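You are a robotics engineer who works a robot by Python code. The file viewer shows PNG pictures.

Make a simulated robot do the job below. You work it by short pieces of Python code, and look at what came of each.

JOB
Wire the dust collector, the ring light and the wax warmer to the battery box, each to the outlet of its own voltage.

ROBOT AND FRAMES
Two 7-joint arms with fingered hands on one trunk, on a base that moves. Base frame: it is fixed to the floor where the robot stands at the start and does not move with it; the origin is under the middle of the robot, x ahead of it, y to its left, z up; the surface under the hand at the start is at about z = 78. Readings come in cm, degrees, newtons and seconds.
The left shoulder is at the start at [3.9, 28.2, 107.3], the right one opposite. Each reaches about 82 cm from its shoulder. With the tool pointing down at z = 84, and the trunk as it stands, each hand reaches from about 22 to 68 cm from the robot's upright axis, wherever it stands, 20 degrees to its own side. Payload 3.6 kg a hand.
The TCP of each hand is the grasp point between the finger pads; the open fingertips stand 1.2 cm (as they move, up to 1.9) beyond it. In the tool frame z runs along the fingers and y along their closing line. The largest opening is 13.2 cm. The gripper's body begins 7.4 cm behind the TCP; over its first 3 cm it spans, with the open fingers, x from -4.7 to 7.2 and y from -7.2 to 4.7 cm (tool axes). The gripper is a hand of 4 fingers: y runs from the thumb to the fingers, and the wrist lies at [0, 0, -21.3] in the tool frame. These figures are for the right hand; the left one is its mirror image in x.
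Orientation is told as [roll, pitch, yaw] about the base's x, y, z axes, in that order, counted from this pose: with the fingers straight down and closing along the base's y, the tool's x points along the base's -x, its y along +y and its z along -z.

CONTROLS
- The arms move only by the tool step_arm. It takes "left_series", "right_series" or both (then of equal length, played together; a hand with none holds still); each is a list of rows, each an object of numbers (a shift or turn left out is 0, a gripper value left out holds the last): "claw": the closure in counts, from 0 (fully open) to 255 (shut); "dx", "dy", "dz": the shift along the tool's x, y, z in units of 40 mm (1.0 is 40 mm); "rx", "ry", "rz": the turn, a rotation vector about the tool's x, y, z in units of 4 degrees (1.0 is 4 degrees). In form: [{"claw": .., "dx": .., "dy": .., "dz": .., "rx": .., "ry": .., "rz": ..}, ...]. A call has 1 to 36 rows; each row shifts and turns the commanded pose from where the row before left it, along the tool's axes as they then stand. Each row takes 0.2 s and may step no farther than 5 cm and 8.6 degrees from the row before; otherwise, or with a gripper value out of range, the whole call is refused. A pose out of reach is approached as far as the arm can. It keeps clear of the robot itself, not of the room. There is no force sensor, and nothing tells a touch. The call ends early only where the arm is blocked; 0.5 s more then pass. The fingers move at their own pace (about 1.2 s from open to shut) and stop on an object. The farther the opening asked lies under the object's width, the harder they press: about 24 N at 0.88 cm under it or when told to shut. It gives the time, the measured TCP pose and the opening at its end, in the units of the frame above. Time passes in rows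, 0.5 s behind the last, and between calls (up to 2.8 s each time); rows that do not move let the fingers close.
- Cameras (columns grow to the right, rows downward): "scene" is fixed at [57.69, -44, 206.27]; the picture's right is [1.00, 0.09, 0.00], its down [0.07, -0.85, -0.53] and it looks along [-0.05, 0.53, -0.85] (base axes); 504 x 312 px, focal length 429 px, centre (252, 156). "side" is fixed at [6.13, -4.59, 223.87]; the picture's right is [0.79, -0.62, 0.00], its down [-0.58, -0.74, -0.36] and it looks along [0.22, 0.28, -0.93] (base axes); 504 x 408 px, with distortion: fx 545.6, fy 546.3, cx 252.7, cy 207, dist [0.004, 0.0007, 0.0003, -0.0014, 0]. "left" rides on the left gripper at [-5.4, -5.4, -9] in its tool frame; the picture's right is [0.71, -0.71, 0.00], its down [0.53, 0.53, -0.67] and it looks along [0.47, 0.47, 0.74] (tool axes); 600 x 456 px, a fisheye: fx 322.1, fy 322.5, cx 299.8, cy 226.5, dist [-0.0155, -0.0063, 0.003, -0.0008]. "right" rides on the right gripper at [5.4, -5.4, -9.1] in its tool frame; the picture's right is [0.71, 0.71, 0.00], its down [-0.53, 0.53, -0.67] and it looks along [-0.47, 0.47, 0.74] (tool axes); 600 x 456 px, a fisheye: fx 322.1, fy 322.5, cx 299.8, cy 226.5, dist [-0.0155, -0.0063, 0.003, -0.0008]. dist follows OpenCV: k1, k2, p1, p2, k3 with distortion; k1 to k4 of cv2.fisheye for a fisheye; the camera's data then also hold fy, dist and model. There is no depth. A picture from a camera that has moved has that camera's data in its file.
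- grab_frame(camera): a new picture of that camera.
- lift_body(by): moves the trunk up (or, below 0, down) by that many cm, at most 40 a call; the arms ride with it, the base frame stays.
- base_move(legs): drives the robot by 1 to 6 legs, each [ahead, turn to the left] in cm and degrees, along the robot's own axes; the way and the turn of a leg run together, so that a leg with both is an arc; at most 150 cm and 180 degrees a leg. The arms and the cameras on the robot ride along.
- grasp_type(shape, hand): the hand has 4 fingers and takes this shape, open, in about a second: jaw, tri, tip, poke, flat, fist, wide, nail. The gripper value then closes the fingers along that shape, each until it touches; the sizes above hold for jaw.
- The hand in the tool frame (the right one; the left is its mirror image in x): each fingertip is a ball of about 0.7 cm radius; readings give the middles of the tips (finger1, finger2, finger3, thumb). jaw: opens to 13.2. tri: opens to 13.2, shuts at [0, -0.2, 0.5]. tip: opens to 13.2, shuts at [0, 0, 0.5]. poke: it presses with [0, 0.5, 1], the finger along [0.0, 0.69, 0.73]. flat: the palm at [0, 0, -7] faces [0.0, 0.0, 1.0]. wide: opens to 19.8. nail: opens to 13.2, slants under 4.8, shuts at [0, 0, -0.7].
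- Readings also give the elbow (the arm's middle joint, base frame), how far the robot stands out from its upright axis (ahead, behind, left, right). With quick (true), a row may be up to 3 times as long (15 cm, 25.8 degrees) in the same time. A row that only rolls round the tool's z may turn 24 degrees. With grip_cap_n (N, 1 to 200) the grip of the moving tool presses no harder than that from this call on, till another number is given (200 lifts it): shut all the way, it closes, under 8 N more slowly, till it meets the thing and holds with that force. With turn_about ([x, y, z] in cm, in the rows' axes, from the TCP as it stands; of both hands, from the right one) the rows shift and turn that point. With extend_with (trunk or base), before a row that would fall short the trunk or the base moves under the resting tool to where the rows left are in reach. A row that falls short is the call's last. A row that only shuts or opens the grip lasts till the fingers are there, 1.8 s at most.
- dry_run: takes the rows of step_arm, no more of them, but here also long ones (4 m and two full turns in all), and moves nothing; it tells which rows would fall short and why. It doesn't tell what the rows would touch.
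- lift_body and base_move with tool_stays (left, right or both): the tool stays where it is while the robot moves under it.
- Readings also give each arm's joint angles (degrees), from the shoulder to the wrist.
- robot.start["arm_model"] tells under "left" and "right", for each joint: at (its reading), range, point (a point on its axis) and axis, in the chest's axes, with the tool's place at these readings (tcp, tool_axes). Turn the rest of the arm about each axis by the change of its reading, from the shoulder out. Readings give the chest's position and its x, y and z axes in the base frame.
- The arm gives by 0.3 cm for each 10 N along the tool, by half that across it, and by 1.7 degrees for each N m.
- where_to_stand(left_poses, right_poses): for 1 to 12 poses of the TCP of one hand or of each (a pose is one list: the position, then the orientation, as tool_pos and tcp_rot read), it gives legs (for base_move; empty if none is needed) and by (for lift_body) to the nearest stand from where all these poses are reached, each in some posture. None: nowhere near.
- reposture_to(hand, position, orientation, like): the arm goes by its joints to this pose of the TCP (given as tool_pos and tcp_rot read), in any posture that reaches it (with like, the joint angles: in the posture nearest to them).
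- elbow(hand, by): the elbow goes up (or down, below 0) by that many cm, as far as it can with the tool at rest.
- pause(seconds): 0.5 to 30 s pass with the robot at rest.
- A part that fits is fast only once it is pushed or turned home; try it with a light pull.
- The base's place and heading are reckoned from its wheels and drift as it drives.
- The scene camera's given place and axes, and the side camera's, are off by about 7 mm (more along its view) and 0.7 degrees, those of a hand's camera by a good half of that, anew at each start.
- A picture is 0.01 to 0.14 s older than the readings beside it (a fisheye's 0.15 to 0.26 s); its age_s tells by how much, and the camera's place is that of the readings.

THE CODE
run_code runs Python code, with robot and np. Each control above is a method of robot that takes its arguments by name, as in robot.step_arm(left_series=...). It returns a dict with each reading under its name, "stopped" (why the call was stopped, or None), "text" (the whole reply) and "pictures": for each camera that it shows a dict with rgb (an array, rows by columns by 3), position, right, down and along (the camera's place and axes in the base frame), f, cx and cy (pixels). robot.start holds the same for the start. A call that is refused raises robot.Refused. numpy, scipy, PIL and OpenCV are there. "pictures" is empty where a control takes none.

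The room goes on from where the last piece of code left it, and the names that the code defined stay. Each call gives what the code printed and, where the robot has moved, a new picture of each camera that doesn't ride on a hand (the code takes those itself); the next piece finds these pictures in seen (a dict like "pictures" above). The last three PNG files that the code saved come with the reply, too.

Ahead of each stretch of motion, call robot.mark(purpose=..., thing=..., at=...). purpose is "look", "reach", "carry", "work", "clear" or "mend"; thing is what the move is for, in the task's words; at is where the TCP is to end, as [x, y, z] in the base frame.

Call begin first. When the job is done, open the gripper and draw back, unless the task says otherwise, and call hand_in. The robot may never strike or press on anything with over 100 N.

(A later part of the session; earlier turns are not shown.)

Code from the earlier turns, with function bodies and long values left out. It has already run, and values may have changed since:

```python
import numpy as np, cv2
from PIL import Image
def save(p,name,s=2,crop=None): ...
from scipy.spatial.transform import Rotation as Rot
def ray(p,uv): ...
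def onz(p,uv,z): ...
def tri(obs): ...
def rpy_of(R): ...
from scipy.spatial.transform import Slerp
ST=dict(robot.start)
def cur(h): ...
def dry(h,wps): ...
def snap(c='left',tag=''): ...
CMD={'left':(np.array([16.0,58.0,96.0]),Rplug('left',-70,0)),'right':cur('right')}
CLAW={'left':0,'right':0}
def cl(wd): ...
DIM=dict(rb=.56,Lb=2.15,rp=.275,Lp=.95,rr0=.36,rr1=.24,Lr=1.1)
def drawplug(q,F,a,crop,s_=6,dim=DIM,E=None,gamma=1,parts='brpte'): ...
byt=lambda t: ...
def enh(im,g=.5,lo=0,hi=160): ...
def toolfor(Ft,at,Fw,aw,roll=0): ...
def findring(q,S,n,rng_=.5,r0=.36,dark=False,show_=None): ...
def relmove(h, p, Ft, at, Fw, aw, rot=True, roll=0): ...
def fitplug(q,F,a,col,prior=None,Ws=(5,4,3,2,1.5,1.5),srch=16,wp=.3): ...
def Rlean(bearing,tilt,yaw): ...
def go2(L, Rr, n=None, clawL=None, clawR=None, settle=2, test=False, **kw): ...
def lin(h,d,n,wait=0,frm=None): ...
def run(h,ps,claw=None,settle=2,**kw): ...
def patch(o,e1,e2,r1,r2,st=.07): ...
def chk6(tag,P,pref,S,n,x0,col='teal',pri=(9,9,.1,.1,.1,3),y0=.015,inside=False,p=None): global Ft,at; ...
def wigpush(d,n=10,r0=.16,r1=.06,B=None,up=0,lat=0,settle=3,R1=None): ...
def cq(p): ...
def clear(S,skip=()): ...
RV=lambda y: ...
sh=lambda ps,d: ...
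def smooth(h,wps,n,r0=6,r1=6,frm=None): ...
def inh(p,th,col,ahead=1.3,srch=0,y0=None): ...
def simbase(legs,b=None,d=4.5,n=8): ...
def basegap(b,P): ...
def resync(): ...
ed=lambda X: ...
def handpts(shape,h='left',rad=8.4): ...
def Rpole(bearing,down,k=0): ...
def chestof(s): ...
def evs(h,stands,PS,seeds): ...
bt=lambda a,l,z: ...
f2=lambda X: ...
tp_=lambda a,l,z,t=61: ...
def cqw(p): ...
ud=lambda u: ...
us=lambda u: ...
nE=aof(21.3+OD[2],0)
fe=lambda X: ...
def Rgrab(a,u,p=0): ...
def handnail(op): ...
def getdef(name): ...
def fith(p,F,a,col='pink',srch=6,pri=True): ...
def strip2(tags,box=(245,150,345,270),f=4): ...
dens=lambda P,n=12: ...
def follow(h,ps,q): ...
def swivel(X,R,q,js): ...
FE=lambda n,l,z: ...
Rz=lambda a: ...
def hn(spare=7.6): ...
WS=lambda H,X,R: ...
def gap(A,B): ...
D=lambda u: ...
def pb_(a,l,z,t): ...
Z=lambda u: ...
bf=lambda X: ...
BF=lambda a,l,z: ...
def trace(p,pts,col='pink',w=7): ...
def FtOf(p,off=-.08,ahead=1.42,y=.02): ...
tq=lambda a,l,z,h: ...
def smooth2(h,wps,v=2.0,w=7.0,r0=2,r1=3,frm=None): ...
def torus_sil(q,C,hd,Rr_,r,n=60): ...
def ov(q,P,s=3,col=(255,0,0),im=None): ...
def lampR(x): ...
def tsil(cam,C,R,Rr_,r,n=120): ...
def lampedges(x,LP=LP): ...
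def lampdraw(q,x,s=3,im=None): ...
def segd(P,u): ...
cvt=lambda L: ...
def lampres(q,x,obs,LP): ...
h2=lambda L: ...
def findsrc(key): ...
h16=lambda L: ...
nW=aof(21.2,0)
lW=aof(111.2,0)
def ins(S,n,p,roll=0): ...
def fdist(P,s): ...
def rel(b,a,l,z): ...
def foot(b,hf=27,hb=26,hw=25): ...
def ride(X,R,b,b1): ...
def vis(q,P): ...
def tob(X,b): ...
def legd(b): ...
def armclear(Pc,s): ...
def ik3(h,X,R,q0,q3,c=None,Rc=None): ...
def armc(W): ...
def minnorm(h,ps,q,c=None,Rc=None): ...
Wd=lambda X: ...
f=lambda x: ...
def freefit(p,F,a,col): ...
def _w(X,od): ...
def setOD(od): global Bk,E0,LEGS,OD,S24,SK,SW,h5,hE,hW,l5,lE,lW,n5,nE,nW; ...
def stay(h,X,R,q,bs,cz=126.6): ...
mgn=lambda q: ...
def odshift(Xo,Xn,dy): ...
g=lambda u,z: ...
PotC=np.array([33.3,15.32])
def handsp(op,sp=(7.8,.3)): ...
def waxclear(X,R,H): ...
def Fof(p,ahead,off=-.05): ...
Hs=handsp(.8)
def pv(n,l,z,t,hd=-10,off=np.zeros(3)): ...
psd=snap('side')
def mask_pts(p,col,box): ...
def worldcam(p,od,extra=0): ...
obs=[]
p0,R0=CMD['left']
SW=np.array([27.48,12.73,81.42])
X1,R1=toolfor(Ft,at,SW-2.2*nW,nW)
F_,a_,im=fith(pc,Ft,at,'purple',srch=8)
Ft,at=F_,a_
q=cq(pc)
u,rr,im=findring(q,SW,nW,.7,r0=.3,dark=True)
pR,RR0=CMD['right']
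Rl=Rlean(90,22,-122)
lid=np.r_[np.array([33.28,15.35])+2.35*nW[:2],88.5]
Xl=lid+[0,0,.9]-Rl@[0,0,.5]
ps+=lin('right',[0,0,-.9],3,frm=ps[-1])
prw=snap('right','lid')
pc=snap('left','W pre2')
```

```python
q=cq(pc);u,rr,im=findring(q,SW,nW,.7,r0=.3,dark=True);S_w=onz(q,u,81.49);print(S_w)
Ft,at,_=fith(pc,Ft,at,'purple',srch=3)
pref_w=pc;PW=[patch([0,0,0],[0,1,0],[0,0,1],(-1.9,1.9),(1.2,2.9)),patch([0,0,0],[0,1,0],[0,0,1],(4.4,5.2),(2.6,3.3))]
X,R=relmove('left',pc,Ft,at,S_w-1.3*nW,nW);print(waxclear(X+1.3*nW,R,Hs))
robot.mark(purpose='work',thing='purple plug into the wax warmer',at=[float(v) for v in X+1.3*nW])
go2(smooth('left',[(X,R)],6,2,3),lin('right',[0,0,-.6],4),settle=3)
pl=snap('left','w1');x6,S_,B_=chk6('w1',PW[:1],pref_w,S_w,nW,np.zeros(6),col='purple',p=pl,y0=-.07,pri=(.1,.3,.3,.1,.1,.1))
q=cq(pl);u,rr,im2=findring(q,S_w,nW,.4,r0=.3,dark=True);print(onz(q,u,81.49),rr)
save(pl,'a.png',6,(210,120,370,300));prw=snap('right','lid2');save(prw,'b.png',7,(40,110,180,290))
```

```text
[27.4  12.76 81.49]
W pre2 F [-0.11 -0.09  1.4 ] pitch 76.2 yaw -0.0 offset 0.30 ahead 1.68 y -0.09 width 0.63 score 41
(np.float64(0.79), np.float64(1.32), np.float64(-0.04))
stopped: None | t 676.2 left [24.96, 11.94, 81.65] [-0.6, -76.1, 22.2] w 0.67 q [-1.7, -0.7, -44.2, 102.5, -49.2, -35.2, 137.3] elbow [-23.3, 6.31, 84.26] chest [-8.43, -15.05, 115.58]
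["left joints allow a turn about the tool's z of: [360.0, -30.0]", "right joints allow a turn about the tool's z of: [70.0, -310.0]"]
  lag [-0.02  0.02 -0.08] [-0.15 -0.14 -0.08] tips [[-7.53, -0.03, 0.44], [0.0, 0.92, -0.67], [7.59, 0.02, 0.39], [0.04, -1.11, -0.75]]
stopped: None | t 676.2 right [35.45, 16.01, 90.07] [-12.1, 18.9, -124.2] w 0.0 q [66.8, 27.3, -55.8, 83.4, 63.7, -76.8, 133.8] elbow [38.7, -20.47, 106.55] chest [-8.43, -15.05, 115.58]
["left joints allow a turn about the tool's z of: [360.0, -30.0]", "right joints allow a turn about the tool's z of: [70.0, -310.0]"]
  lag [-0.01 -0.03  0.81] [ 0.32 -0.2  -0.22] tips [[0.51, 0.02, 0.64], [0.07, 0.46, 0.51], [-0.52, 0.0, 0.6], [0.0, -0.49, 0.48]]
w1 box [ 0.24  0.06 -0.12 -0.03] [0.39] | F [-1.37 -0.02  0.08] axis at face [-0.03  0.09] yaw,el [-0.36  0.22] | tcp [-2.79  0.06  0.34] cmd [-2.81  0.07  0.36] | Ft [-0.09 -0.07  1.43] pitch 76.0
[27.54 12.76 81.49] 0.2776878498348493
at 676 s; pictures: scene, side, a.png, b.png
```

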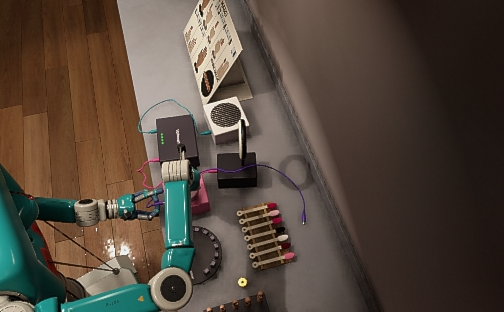

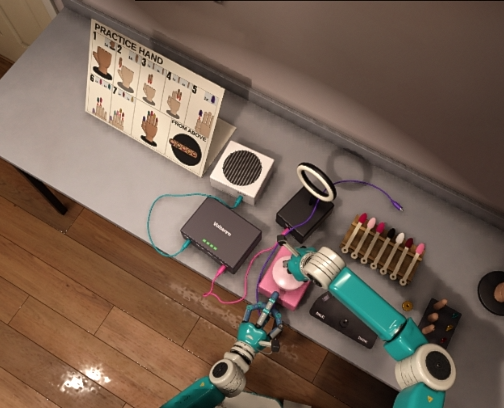

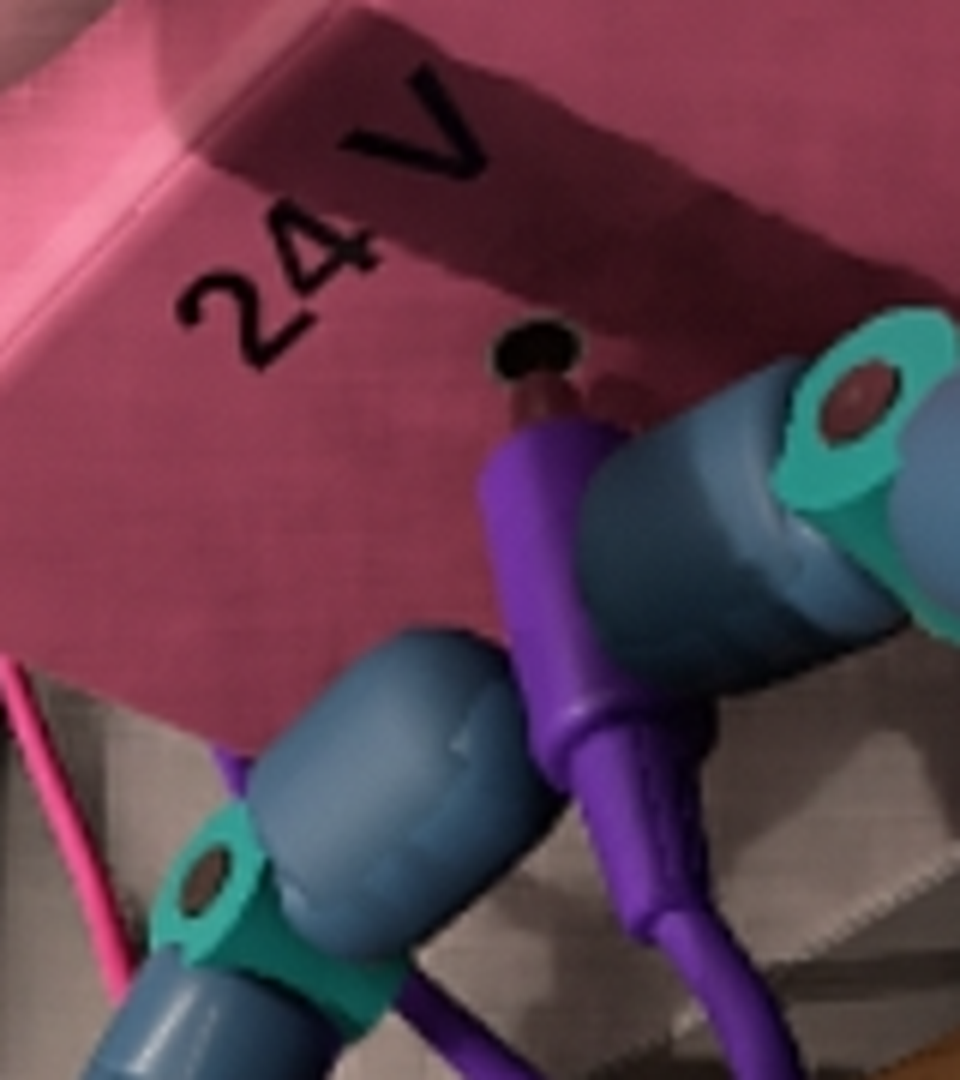

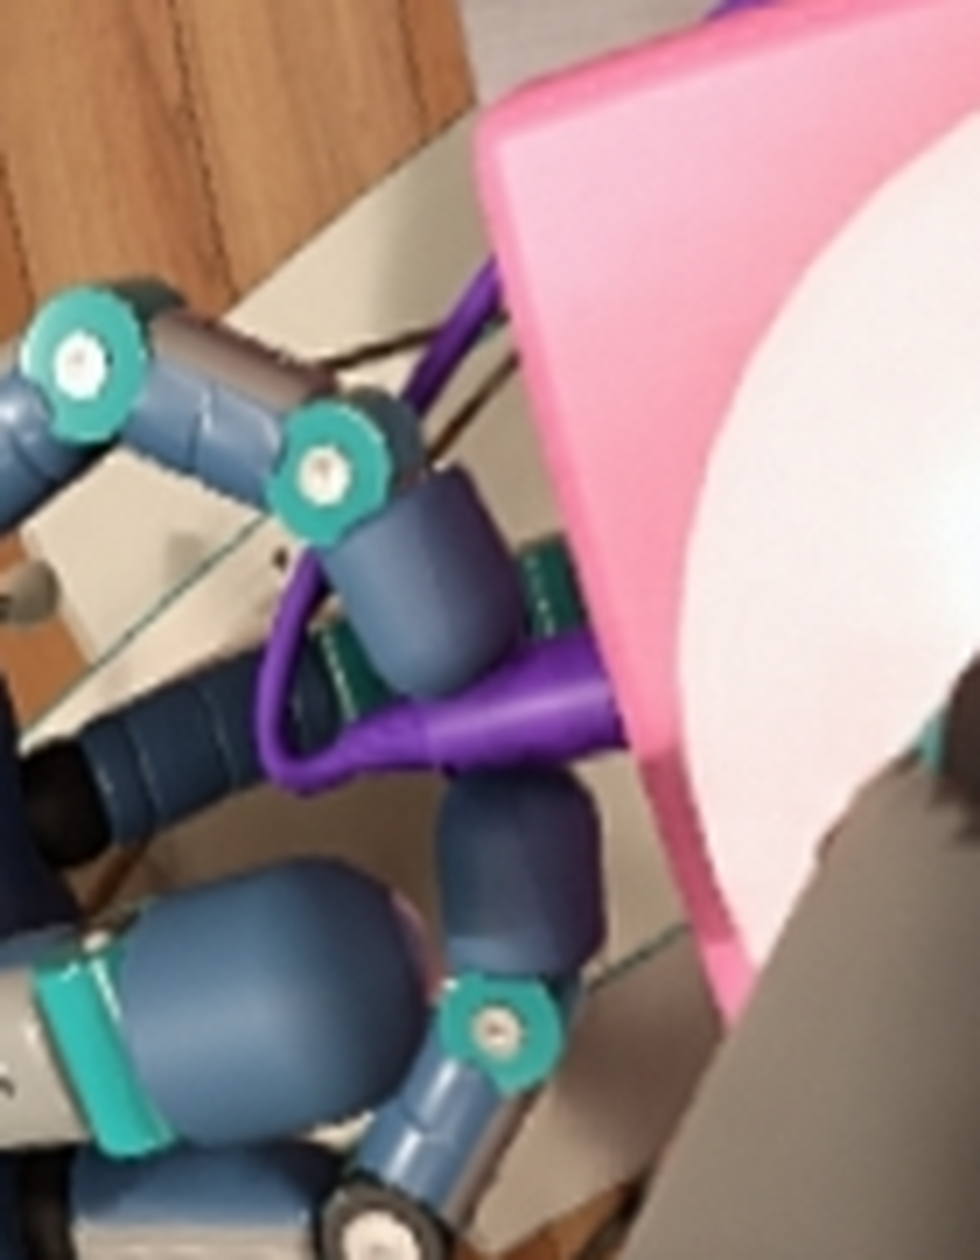

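```python
qr=cq(prw);cv7=lambda u:np.array(u,float)/7+[40,110]-.43
BW=np.array([nW,lW,[0,0,1]])
def sil(u,C_,dirv,rad=.35):
    # centre line of a rounded edge (height 84.73-rad) whose outline passes the ray of u: returns outer face coordinate along dirv
    d=ray(qr,cv7(u));o=qr['position'];z0=84.73-rad;k=np.array([d@dirv,d[2]]);k/=np.linalg.norm(k);t=(z0-o[2])/k[1];x=o@dirv+t*k[0];return x-rad/abs(k[1])+rad-C_@dirv
print('left face l',[round(sil(u,S_w,lW),2) for u in((560,76),(640,44),(700,22))],'front face a',[round(-sil(u,S_w,-nW),2) for u in((481,200),(527,400),(597,660),(699,950))])
for z in(81.35,81.5): print(z,'rear',(BW@(onz(qr,cv7((430,737)),z)-S_w)).round(2),'mid',(BW@(onz(qr,cv7((608,688)),z)-S_w)).round(2))
tp,tR=pl['pose'];Fw=tp+tR@Ft;aw=tR@at;print('left-cam F',BW@(Fw-S_w),'S_',BW@(S_-S_w))
qr['rgb']=prw['rgb'];F2,a2,E,_=fitplug(qr,Fw,aw,'purple',lambda F,a:[(F[2]-81.45)/.03,np.degrees(a[2])/1],srch=8);print('right-cam fit',BW@(F2-S_w),np.degrees(BW@a2))
Image.fromarray(drawplug(qr,F2,a2,(70,180,150,250),10,DIM,E)).save('a.png')
```

```text
left face l [np.float64(5.36), np.float64(5.39), np.float64(5.4)] front face a [np.float64(-0.58), np.float64(-0.61), np.float64(-0.66), np.float64(-0.61)]
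81.35 rear [-4.57 -0.08 -0.14] mid [-2.31 -0.09 -0.14]
81.5 rear [-4.47 -0.06  0.01] mid [-2.23 -0.06  0.01]
left-cam F [-1.13  0.05 -0.03] S_ [ 0.24  0.06 -0.12]
right-cam fit [-1.91 -0.05 -0.04] [57.24 -2.49  0.77]
at 676 s; pictures: a.png
```

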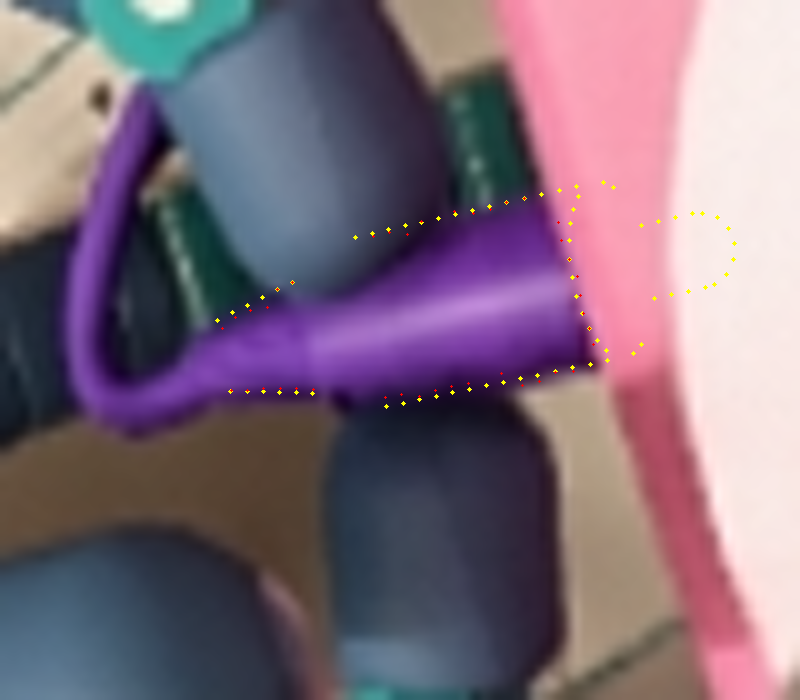

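```python
X0,R0=CMD['left'];Xa=X0+B_.T@[.2,.06,-.06];Xb=X0+B_.T@[.8,.06,-.06]
r=run('left',[(Xa,R0)]*2+lin('left',Xb-Xa,5,frm=(Xa,R0)),settle=3)
pl=snap('left','w2');x6,S_,B_=chk6('w2',PW[:1],pref_w,S_w,nW,x6,col='purple',p=pl,y0=-.07,pri=(.3,.3,.3,.1,.1,.1),inside=True)
F_,a_,im=fith(pl,Ft,at,'purple',4)
save(pl,'a.png',6,(210,120,370,300));prw=snap('right','lid3');save(prw,'b.png',7,(40,150,180,290))
```

```text
stopped: None | t 678.3 left [25.59, 12.15, 81.67] [-0.5, -76.1, 22.1] w 0.71 q [-0.7, -1.2, -43.7, 101.4, -48.7, -35.1, 137.1] elbow [-22.25, 6.91, 84.52] chest [-8.47, -15.07, 115.57]
["left joints allow a turn about the tool's z of: [360.0, -20.0]"]
  lag [-0.11 -0.12  0.  ] [-0.13 -0.13 -0.09] tips [[-7.53, -0.03, 0.44], [-0.02, 1.0, -0.71], [7.59, 0.02, 0.39], [0.04, -1.11, -0.75]]
w2 box [ 0.2   0.03 -0.04 -0.02] [0.49] | F [-0.77 -0.03  0.04] axis at face [-0.03  0.05] yaw,el [-0.35  0.77] | tcp [-2.19  0.05  0.27] cmd [-1.97  0.16  0.22] | Ft [-0.12 -0.07  1.43] pitch 75.4
w2 F [-0.12 -0.07  1.44] pitch 75.0 yaw -0.3 offset 0.34 ahead 1.71 y -0.06 width 0.71 score 41
at 678 s; pictures: scene, side, a.png, b.png
```

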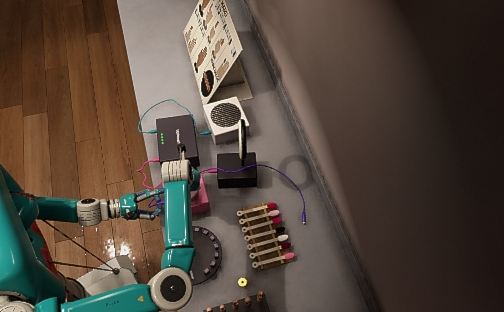

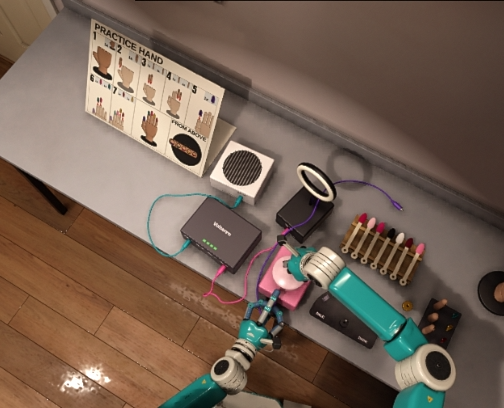

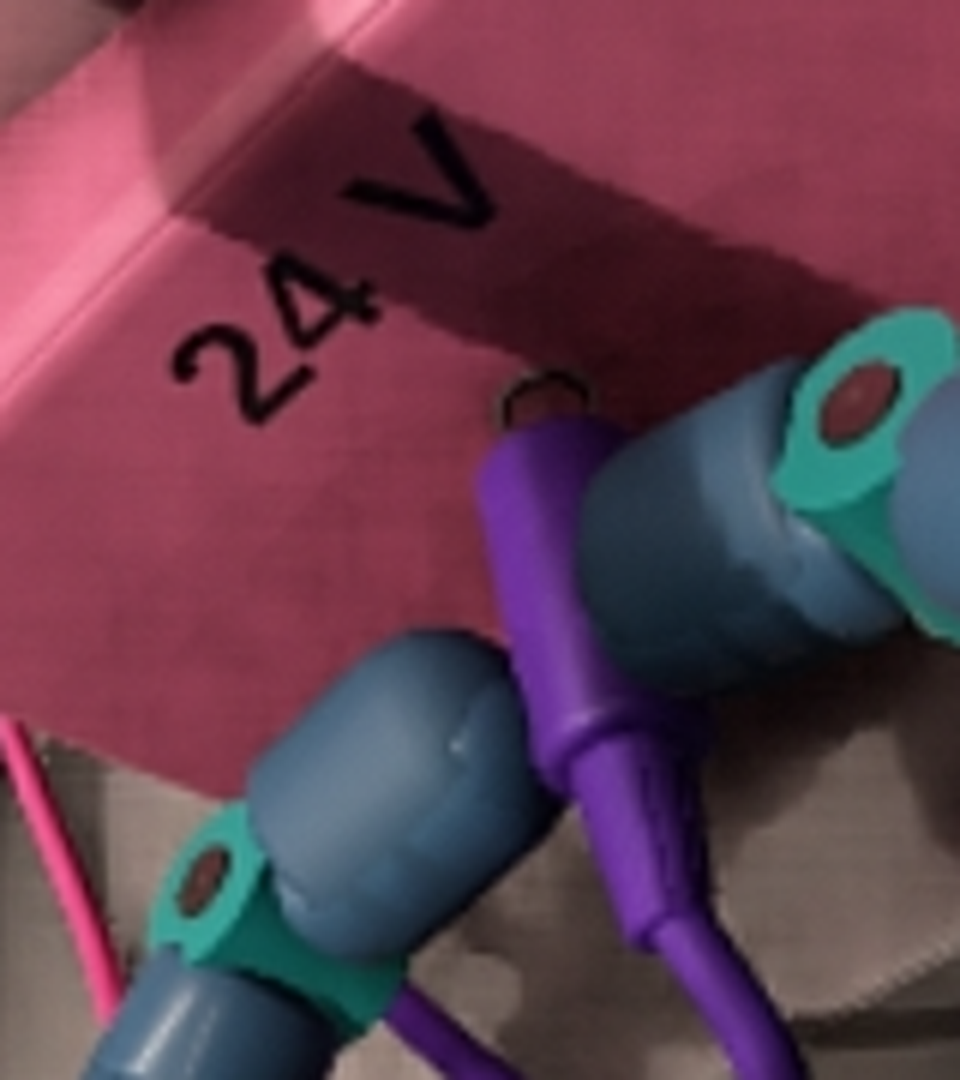

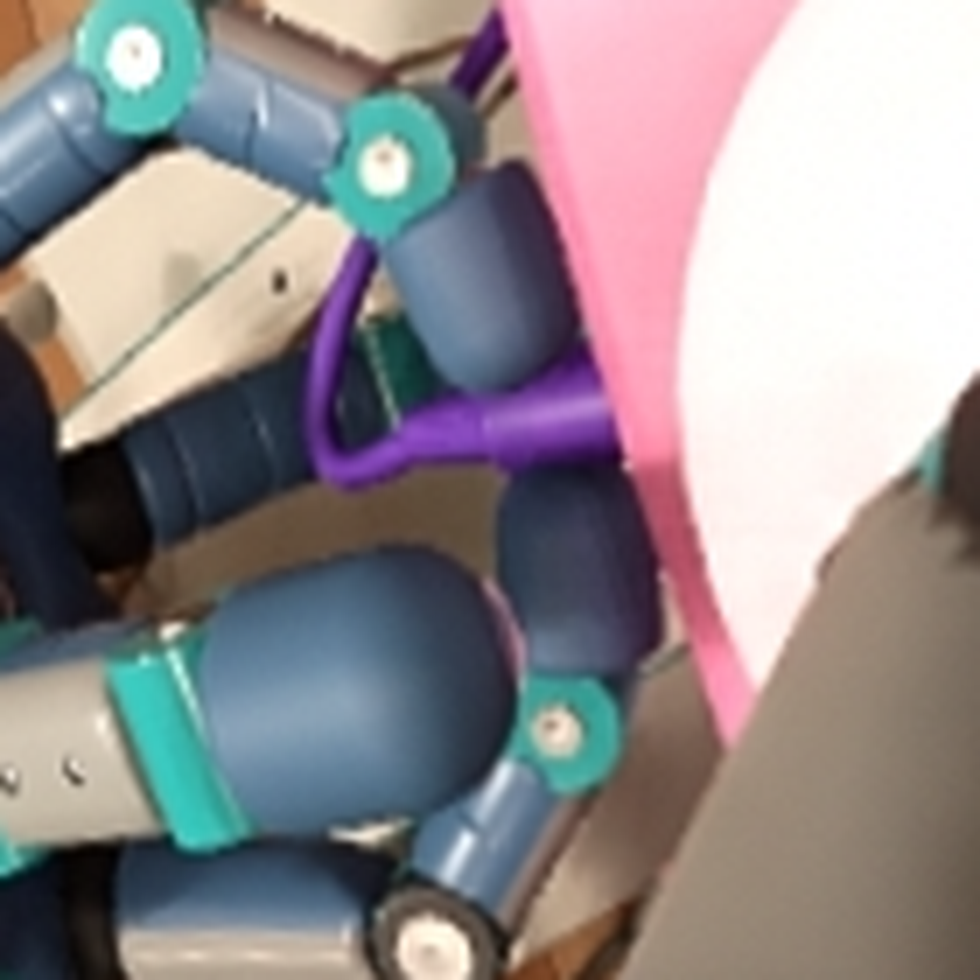

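```python
run('left',wigpush(.55,n=7,r0=.06,r1=.04,B=B_,up=-.08,lat=-.03),settle=2)
pl=snap('left','w3');x6,S_,B_=chk6('w3',PW[:1],pref_w,S_w,nW,x6,col='purple',p=pl,y0=-.07,pri=(.3,.3,.3,.1,.1,.1),inside=True)
F_,a_,im=fith(pl,Ft,at,'purple',6);print(ST['right_tool_pos'])
save(pl,'a.png',6,(210,120,370,300));prw=snap('right','lid4');save(prw,'b.png',7,(40,150,180,290))
```

```text
stopped: None | t 680.2 left [25.96, 12.29, 81.65] [-0.6, -76.1, 22.1] w 0.81 q [-0.2, -1.6, -43.3, 100.6, -48.5, -34.9, 137.1] elbow [-22.12, 6.93, 84.48] chest [-8.62, -15.13, 115.61]
["left joints allow a turn about the tool's z of: [360.0, -20.0]"]
  lag [-0.26 -0.16  0.06] [-0.15 -0.14 -0.18] tips [[-7.53, -0.03, 0.44], [-0.01, 0.9, -0.74], [7.59, 0.02, 0.39], [0.01, -1.04, -0.79]]
w3 box [ 0.17  0.03 -0.1  -0.02] [0.49] | F [-0.65 -0.06  0.05] axis at face [-0.07  0.08] yaw,el [-0.44  2.71] | tcp [-1.81  0.02  0.25] cmd [-1.38  0.13  0.2 ] | Ft [-0.09 -0.07  1.17] pitch 73.4
w3 F [-0.1  -0.09  1.15] pitch 73.3 yaw -0.2 offset 0.33 ahead 1.42 y -0.08 width 0.54 score 41
[35.45, 16.01, 90.07]
at 680 s; pictures: scene, side, a.png, b.png
```

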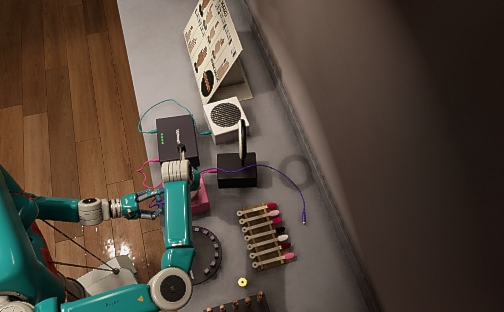

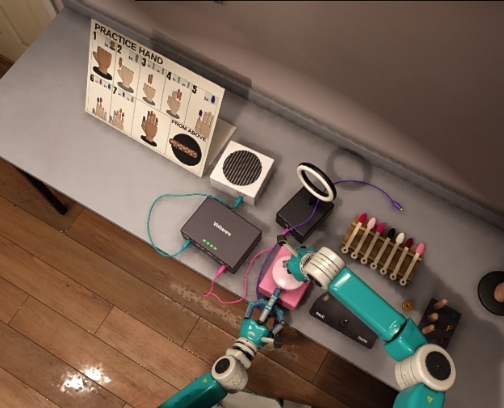

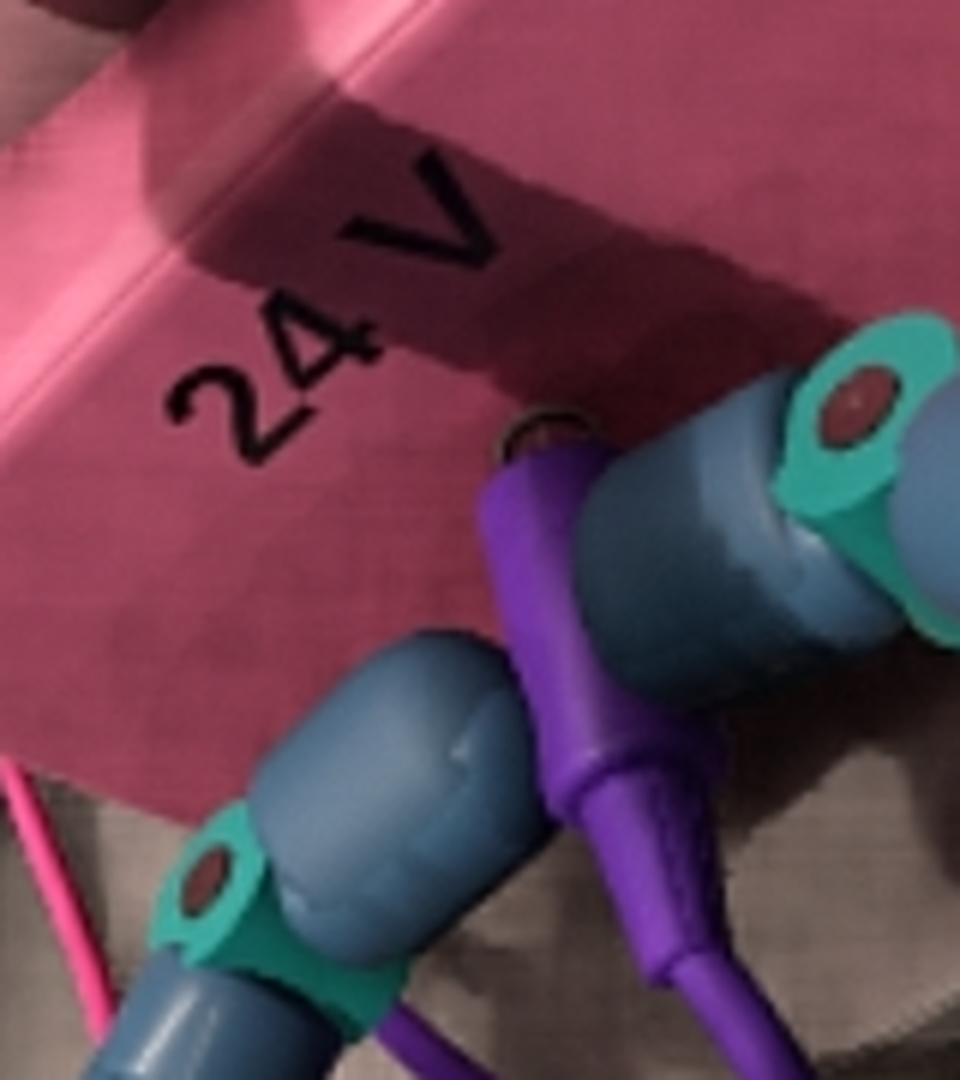

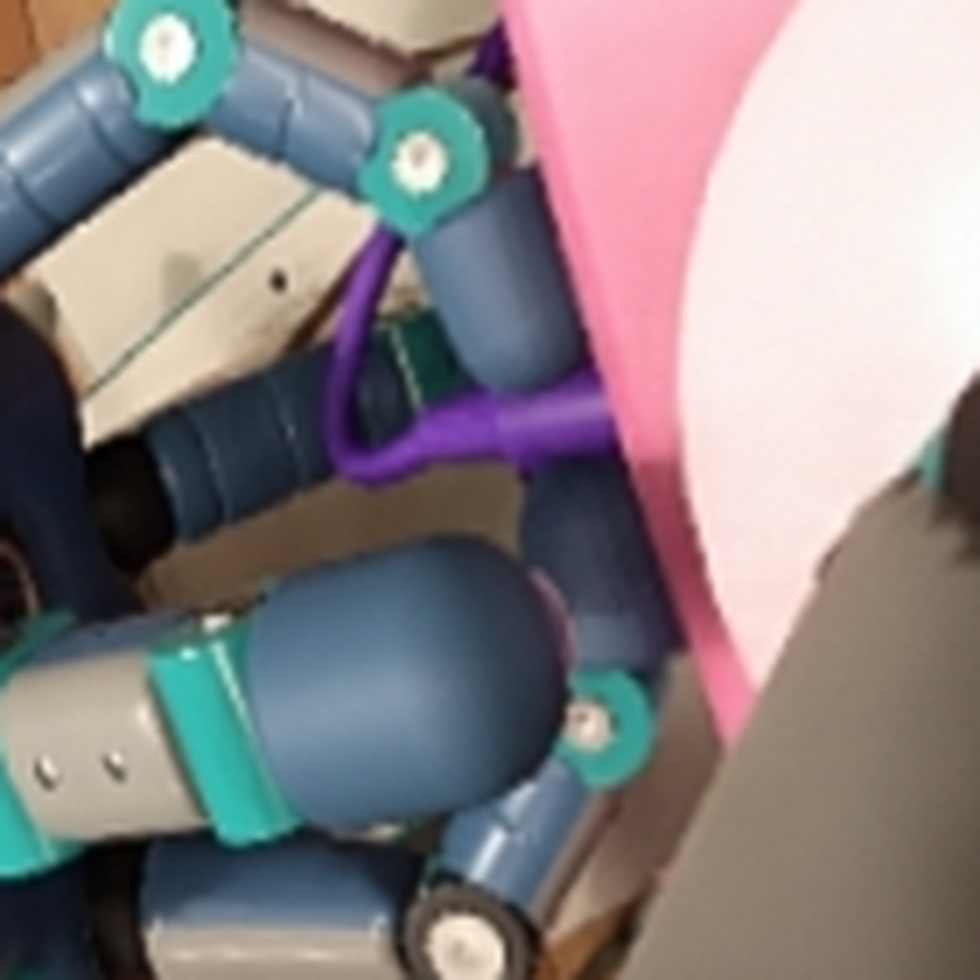

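```python
X0,R0=CMD['left'];Xu=X0+B_.T@[-.3,-.03,.03];X1=Xu+B_.T@[-.30,.0,-.3]
robot.mark(purpose='mend',thing='purple plug in the wax warmer (seat the pinch anew)',at=[float(v) for v in X1])
run('left',[((X0+Xu)/2,R0),(Xu,R0),(Xu,R0),(Xu,R0),(Xu,R0),(Xu,R0),((Xu+X1)/2,R0)]+[(X1,R0)]*7,claw=[255]*3+[cl(1.5)]*6+[255]*5,settle=1,grip_cap_n=24)
pl=snap('left','w4');Ft,at,im=fith(pl,Ft+[-.35,0,.2],at,'purple',srch=8)
x6,S_,B_=chk6('w4',PW[:1],pref_w,S_w,nW,x6,col='purple',p=pl,y0=-.03,pri=(.3,.3,.3,.1,.1,.1),inside=True)
save(pl,'a.png',6,(210,120,370,300));prw=snap('right','lid5');save(prw,'b.png',7,(40,150,180,290))
```

```text
stopped: None | t 684.7 left [25.58, 12.09, 81.32] [-0.7, -76.2, 22.4] w 0.78 q [-1.1, -1.7, -43.3, 100.5, -49.5, -34.0, 137.6] elbow [-22.56, 6.62, 84.45] chest [-8.54, -15.16, 115.57]
["left joints allow a turn about the tool's z of: [360.0, -20.0]"]
  lag [-0.09 -0.11  0.  ] [-0.13 -0.24  0.02] tips [[-7.54, 0.02, 0.39], [0.02, 0.99, -0.73], [7.78, -0.03, 0.28], [0.01, -1.14, -0.67]]
w4 F [-0.5  -0.08  1.32] pitch 74.4 yaw -0.1 offset -0.05 ahead 1.70 y -0.08 width 0.73 score 41
w4 box [ 0.13  0.08 -0.14 -0.02] [0.48] | F [-0.63 -0.05  0.06] axis at face [-0.06  0.08] yaw,el [-0.37  2.07] | tcp [-2.11 -0.01 -0.06] cmd [-1.94  0.05 -0.03] | Ft [-0.47 -0.03  1.41] pitch 74.2
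at 685 s; pictures: scene, side, a.png, b.png
```

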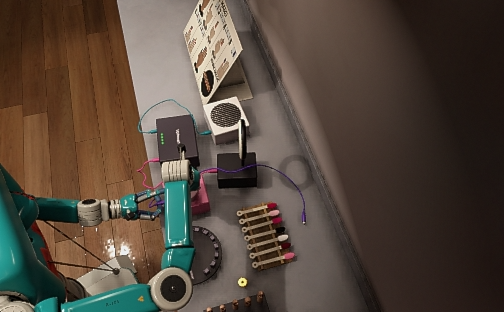

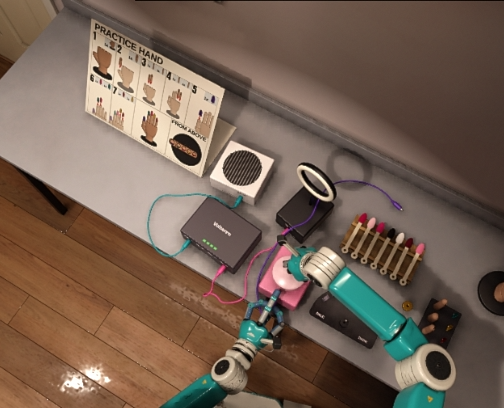

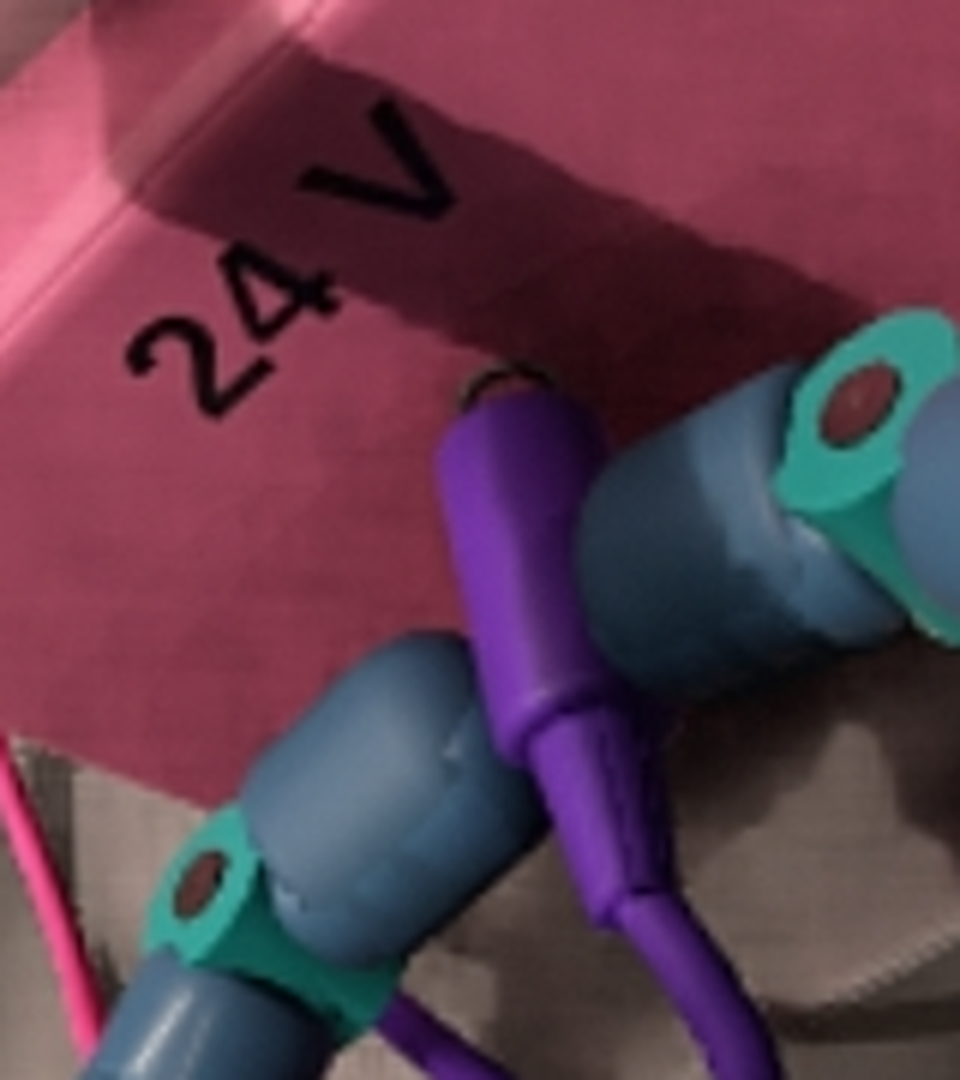

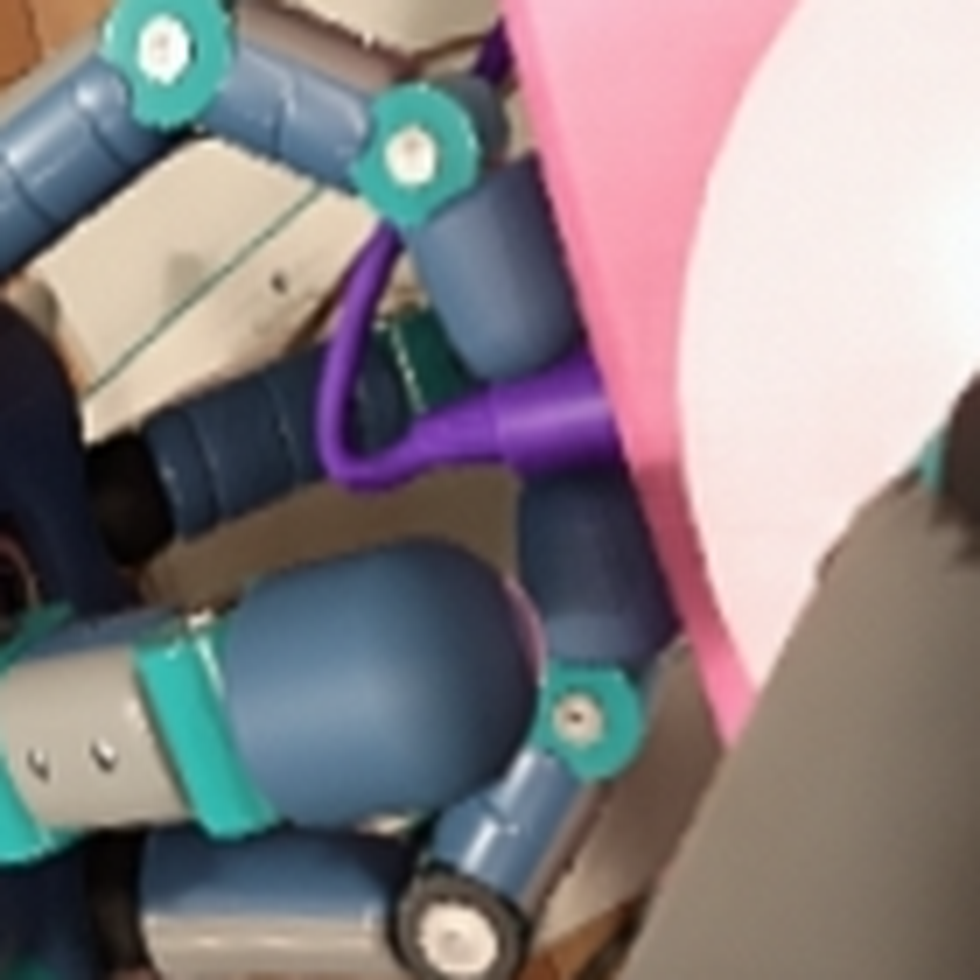

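```python
robot.mark(purpose='work',thing='purple plug in the wax warmer (press home)',at=[float(v) for v in cur('left')[0]+.55*nW])
run('left',wigpush(1.3,n=9,r0=.04,r1=.04,B=B_,up=.08,lat=.03),settle=2)
pl=snap('left','w5');Ft,at,im=fith(pl,Ft-.15*at,at,'purple',srch=8)
x6,S_,B_=chk6('w5',PW[:1],pref_w,S_w,nW,x6,col='purple',p=pl,y0=-.03,pri=(.3,.3,.3,.1,.1,.1),inside=True);print(ST['right_tool_pos'])
save(pl,'a.png',6,(210,120,370,300));prw=snap('right','lid6');save(prw,'b.png',7,(40,150,180,290))
```

```text
stopped: None | t 687.0 left [26.22, 12.3, 81.36] [-0.7, -76.0, 22.3] w 1.0 q [0.1, -2.3, -42.6, 99.2, -48.8, -34.0, 137.2] elbow [-21.77, 6.5, 84.68] chest [-8.63, -15.07, 115.56]
["left joints allow a turn about the tool's z of: [360.0, -20.0]"]
  lag [-0.65 -0.41 -0.04] [-0.21 -0.06 -0.08] tips [[-7.54, 0.02, 0.39], [0.06, 0.98, -0.86], [7.5, -0.02, 0.38], [-0.09, -0.92, -0.82]]
w5 F [-0.39  0.03  1.22] pitch 74.5 yaw -0.1 offset 0.03 ahead 1.57 y 0.03 width 0.50 score 37
w5 box [ 0.17  0.03 -0.12 -0.02] [0.51] | F [-0.23 -0.09  0.11] axis at face [-0.09  0.12] yaw,el [-0.42  1.55] | tcp [-1.41 -0.05 -0.05] cmd [-0.68  0.13  0.03] | Ft [-0.44 -0.03  1.11] pitch 74.4
[35.44, 16.01, 90.07]
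at 687 s; pictures: scene, side, a.png, b.png
```

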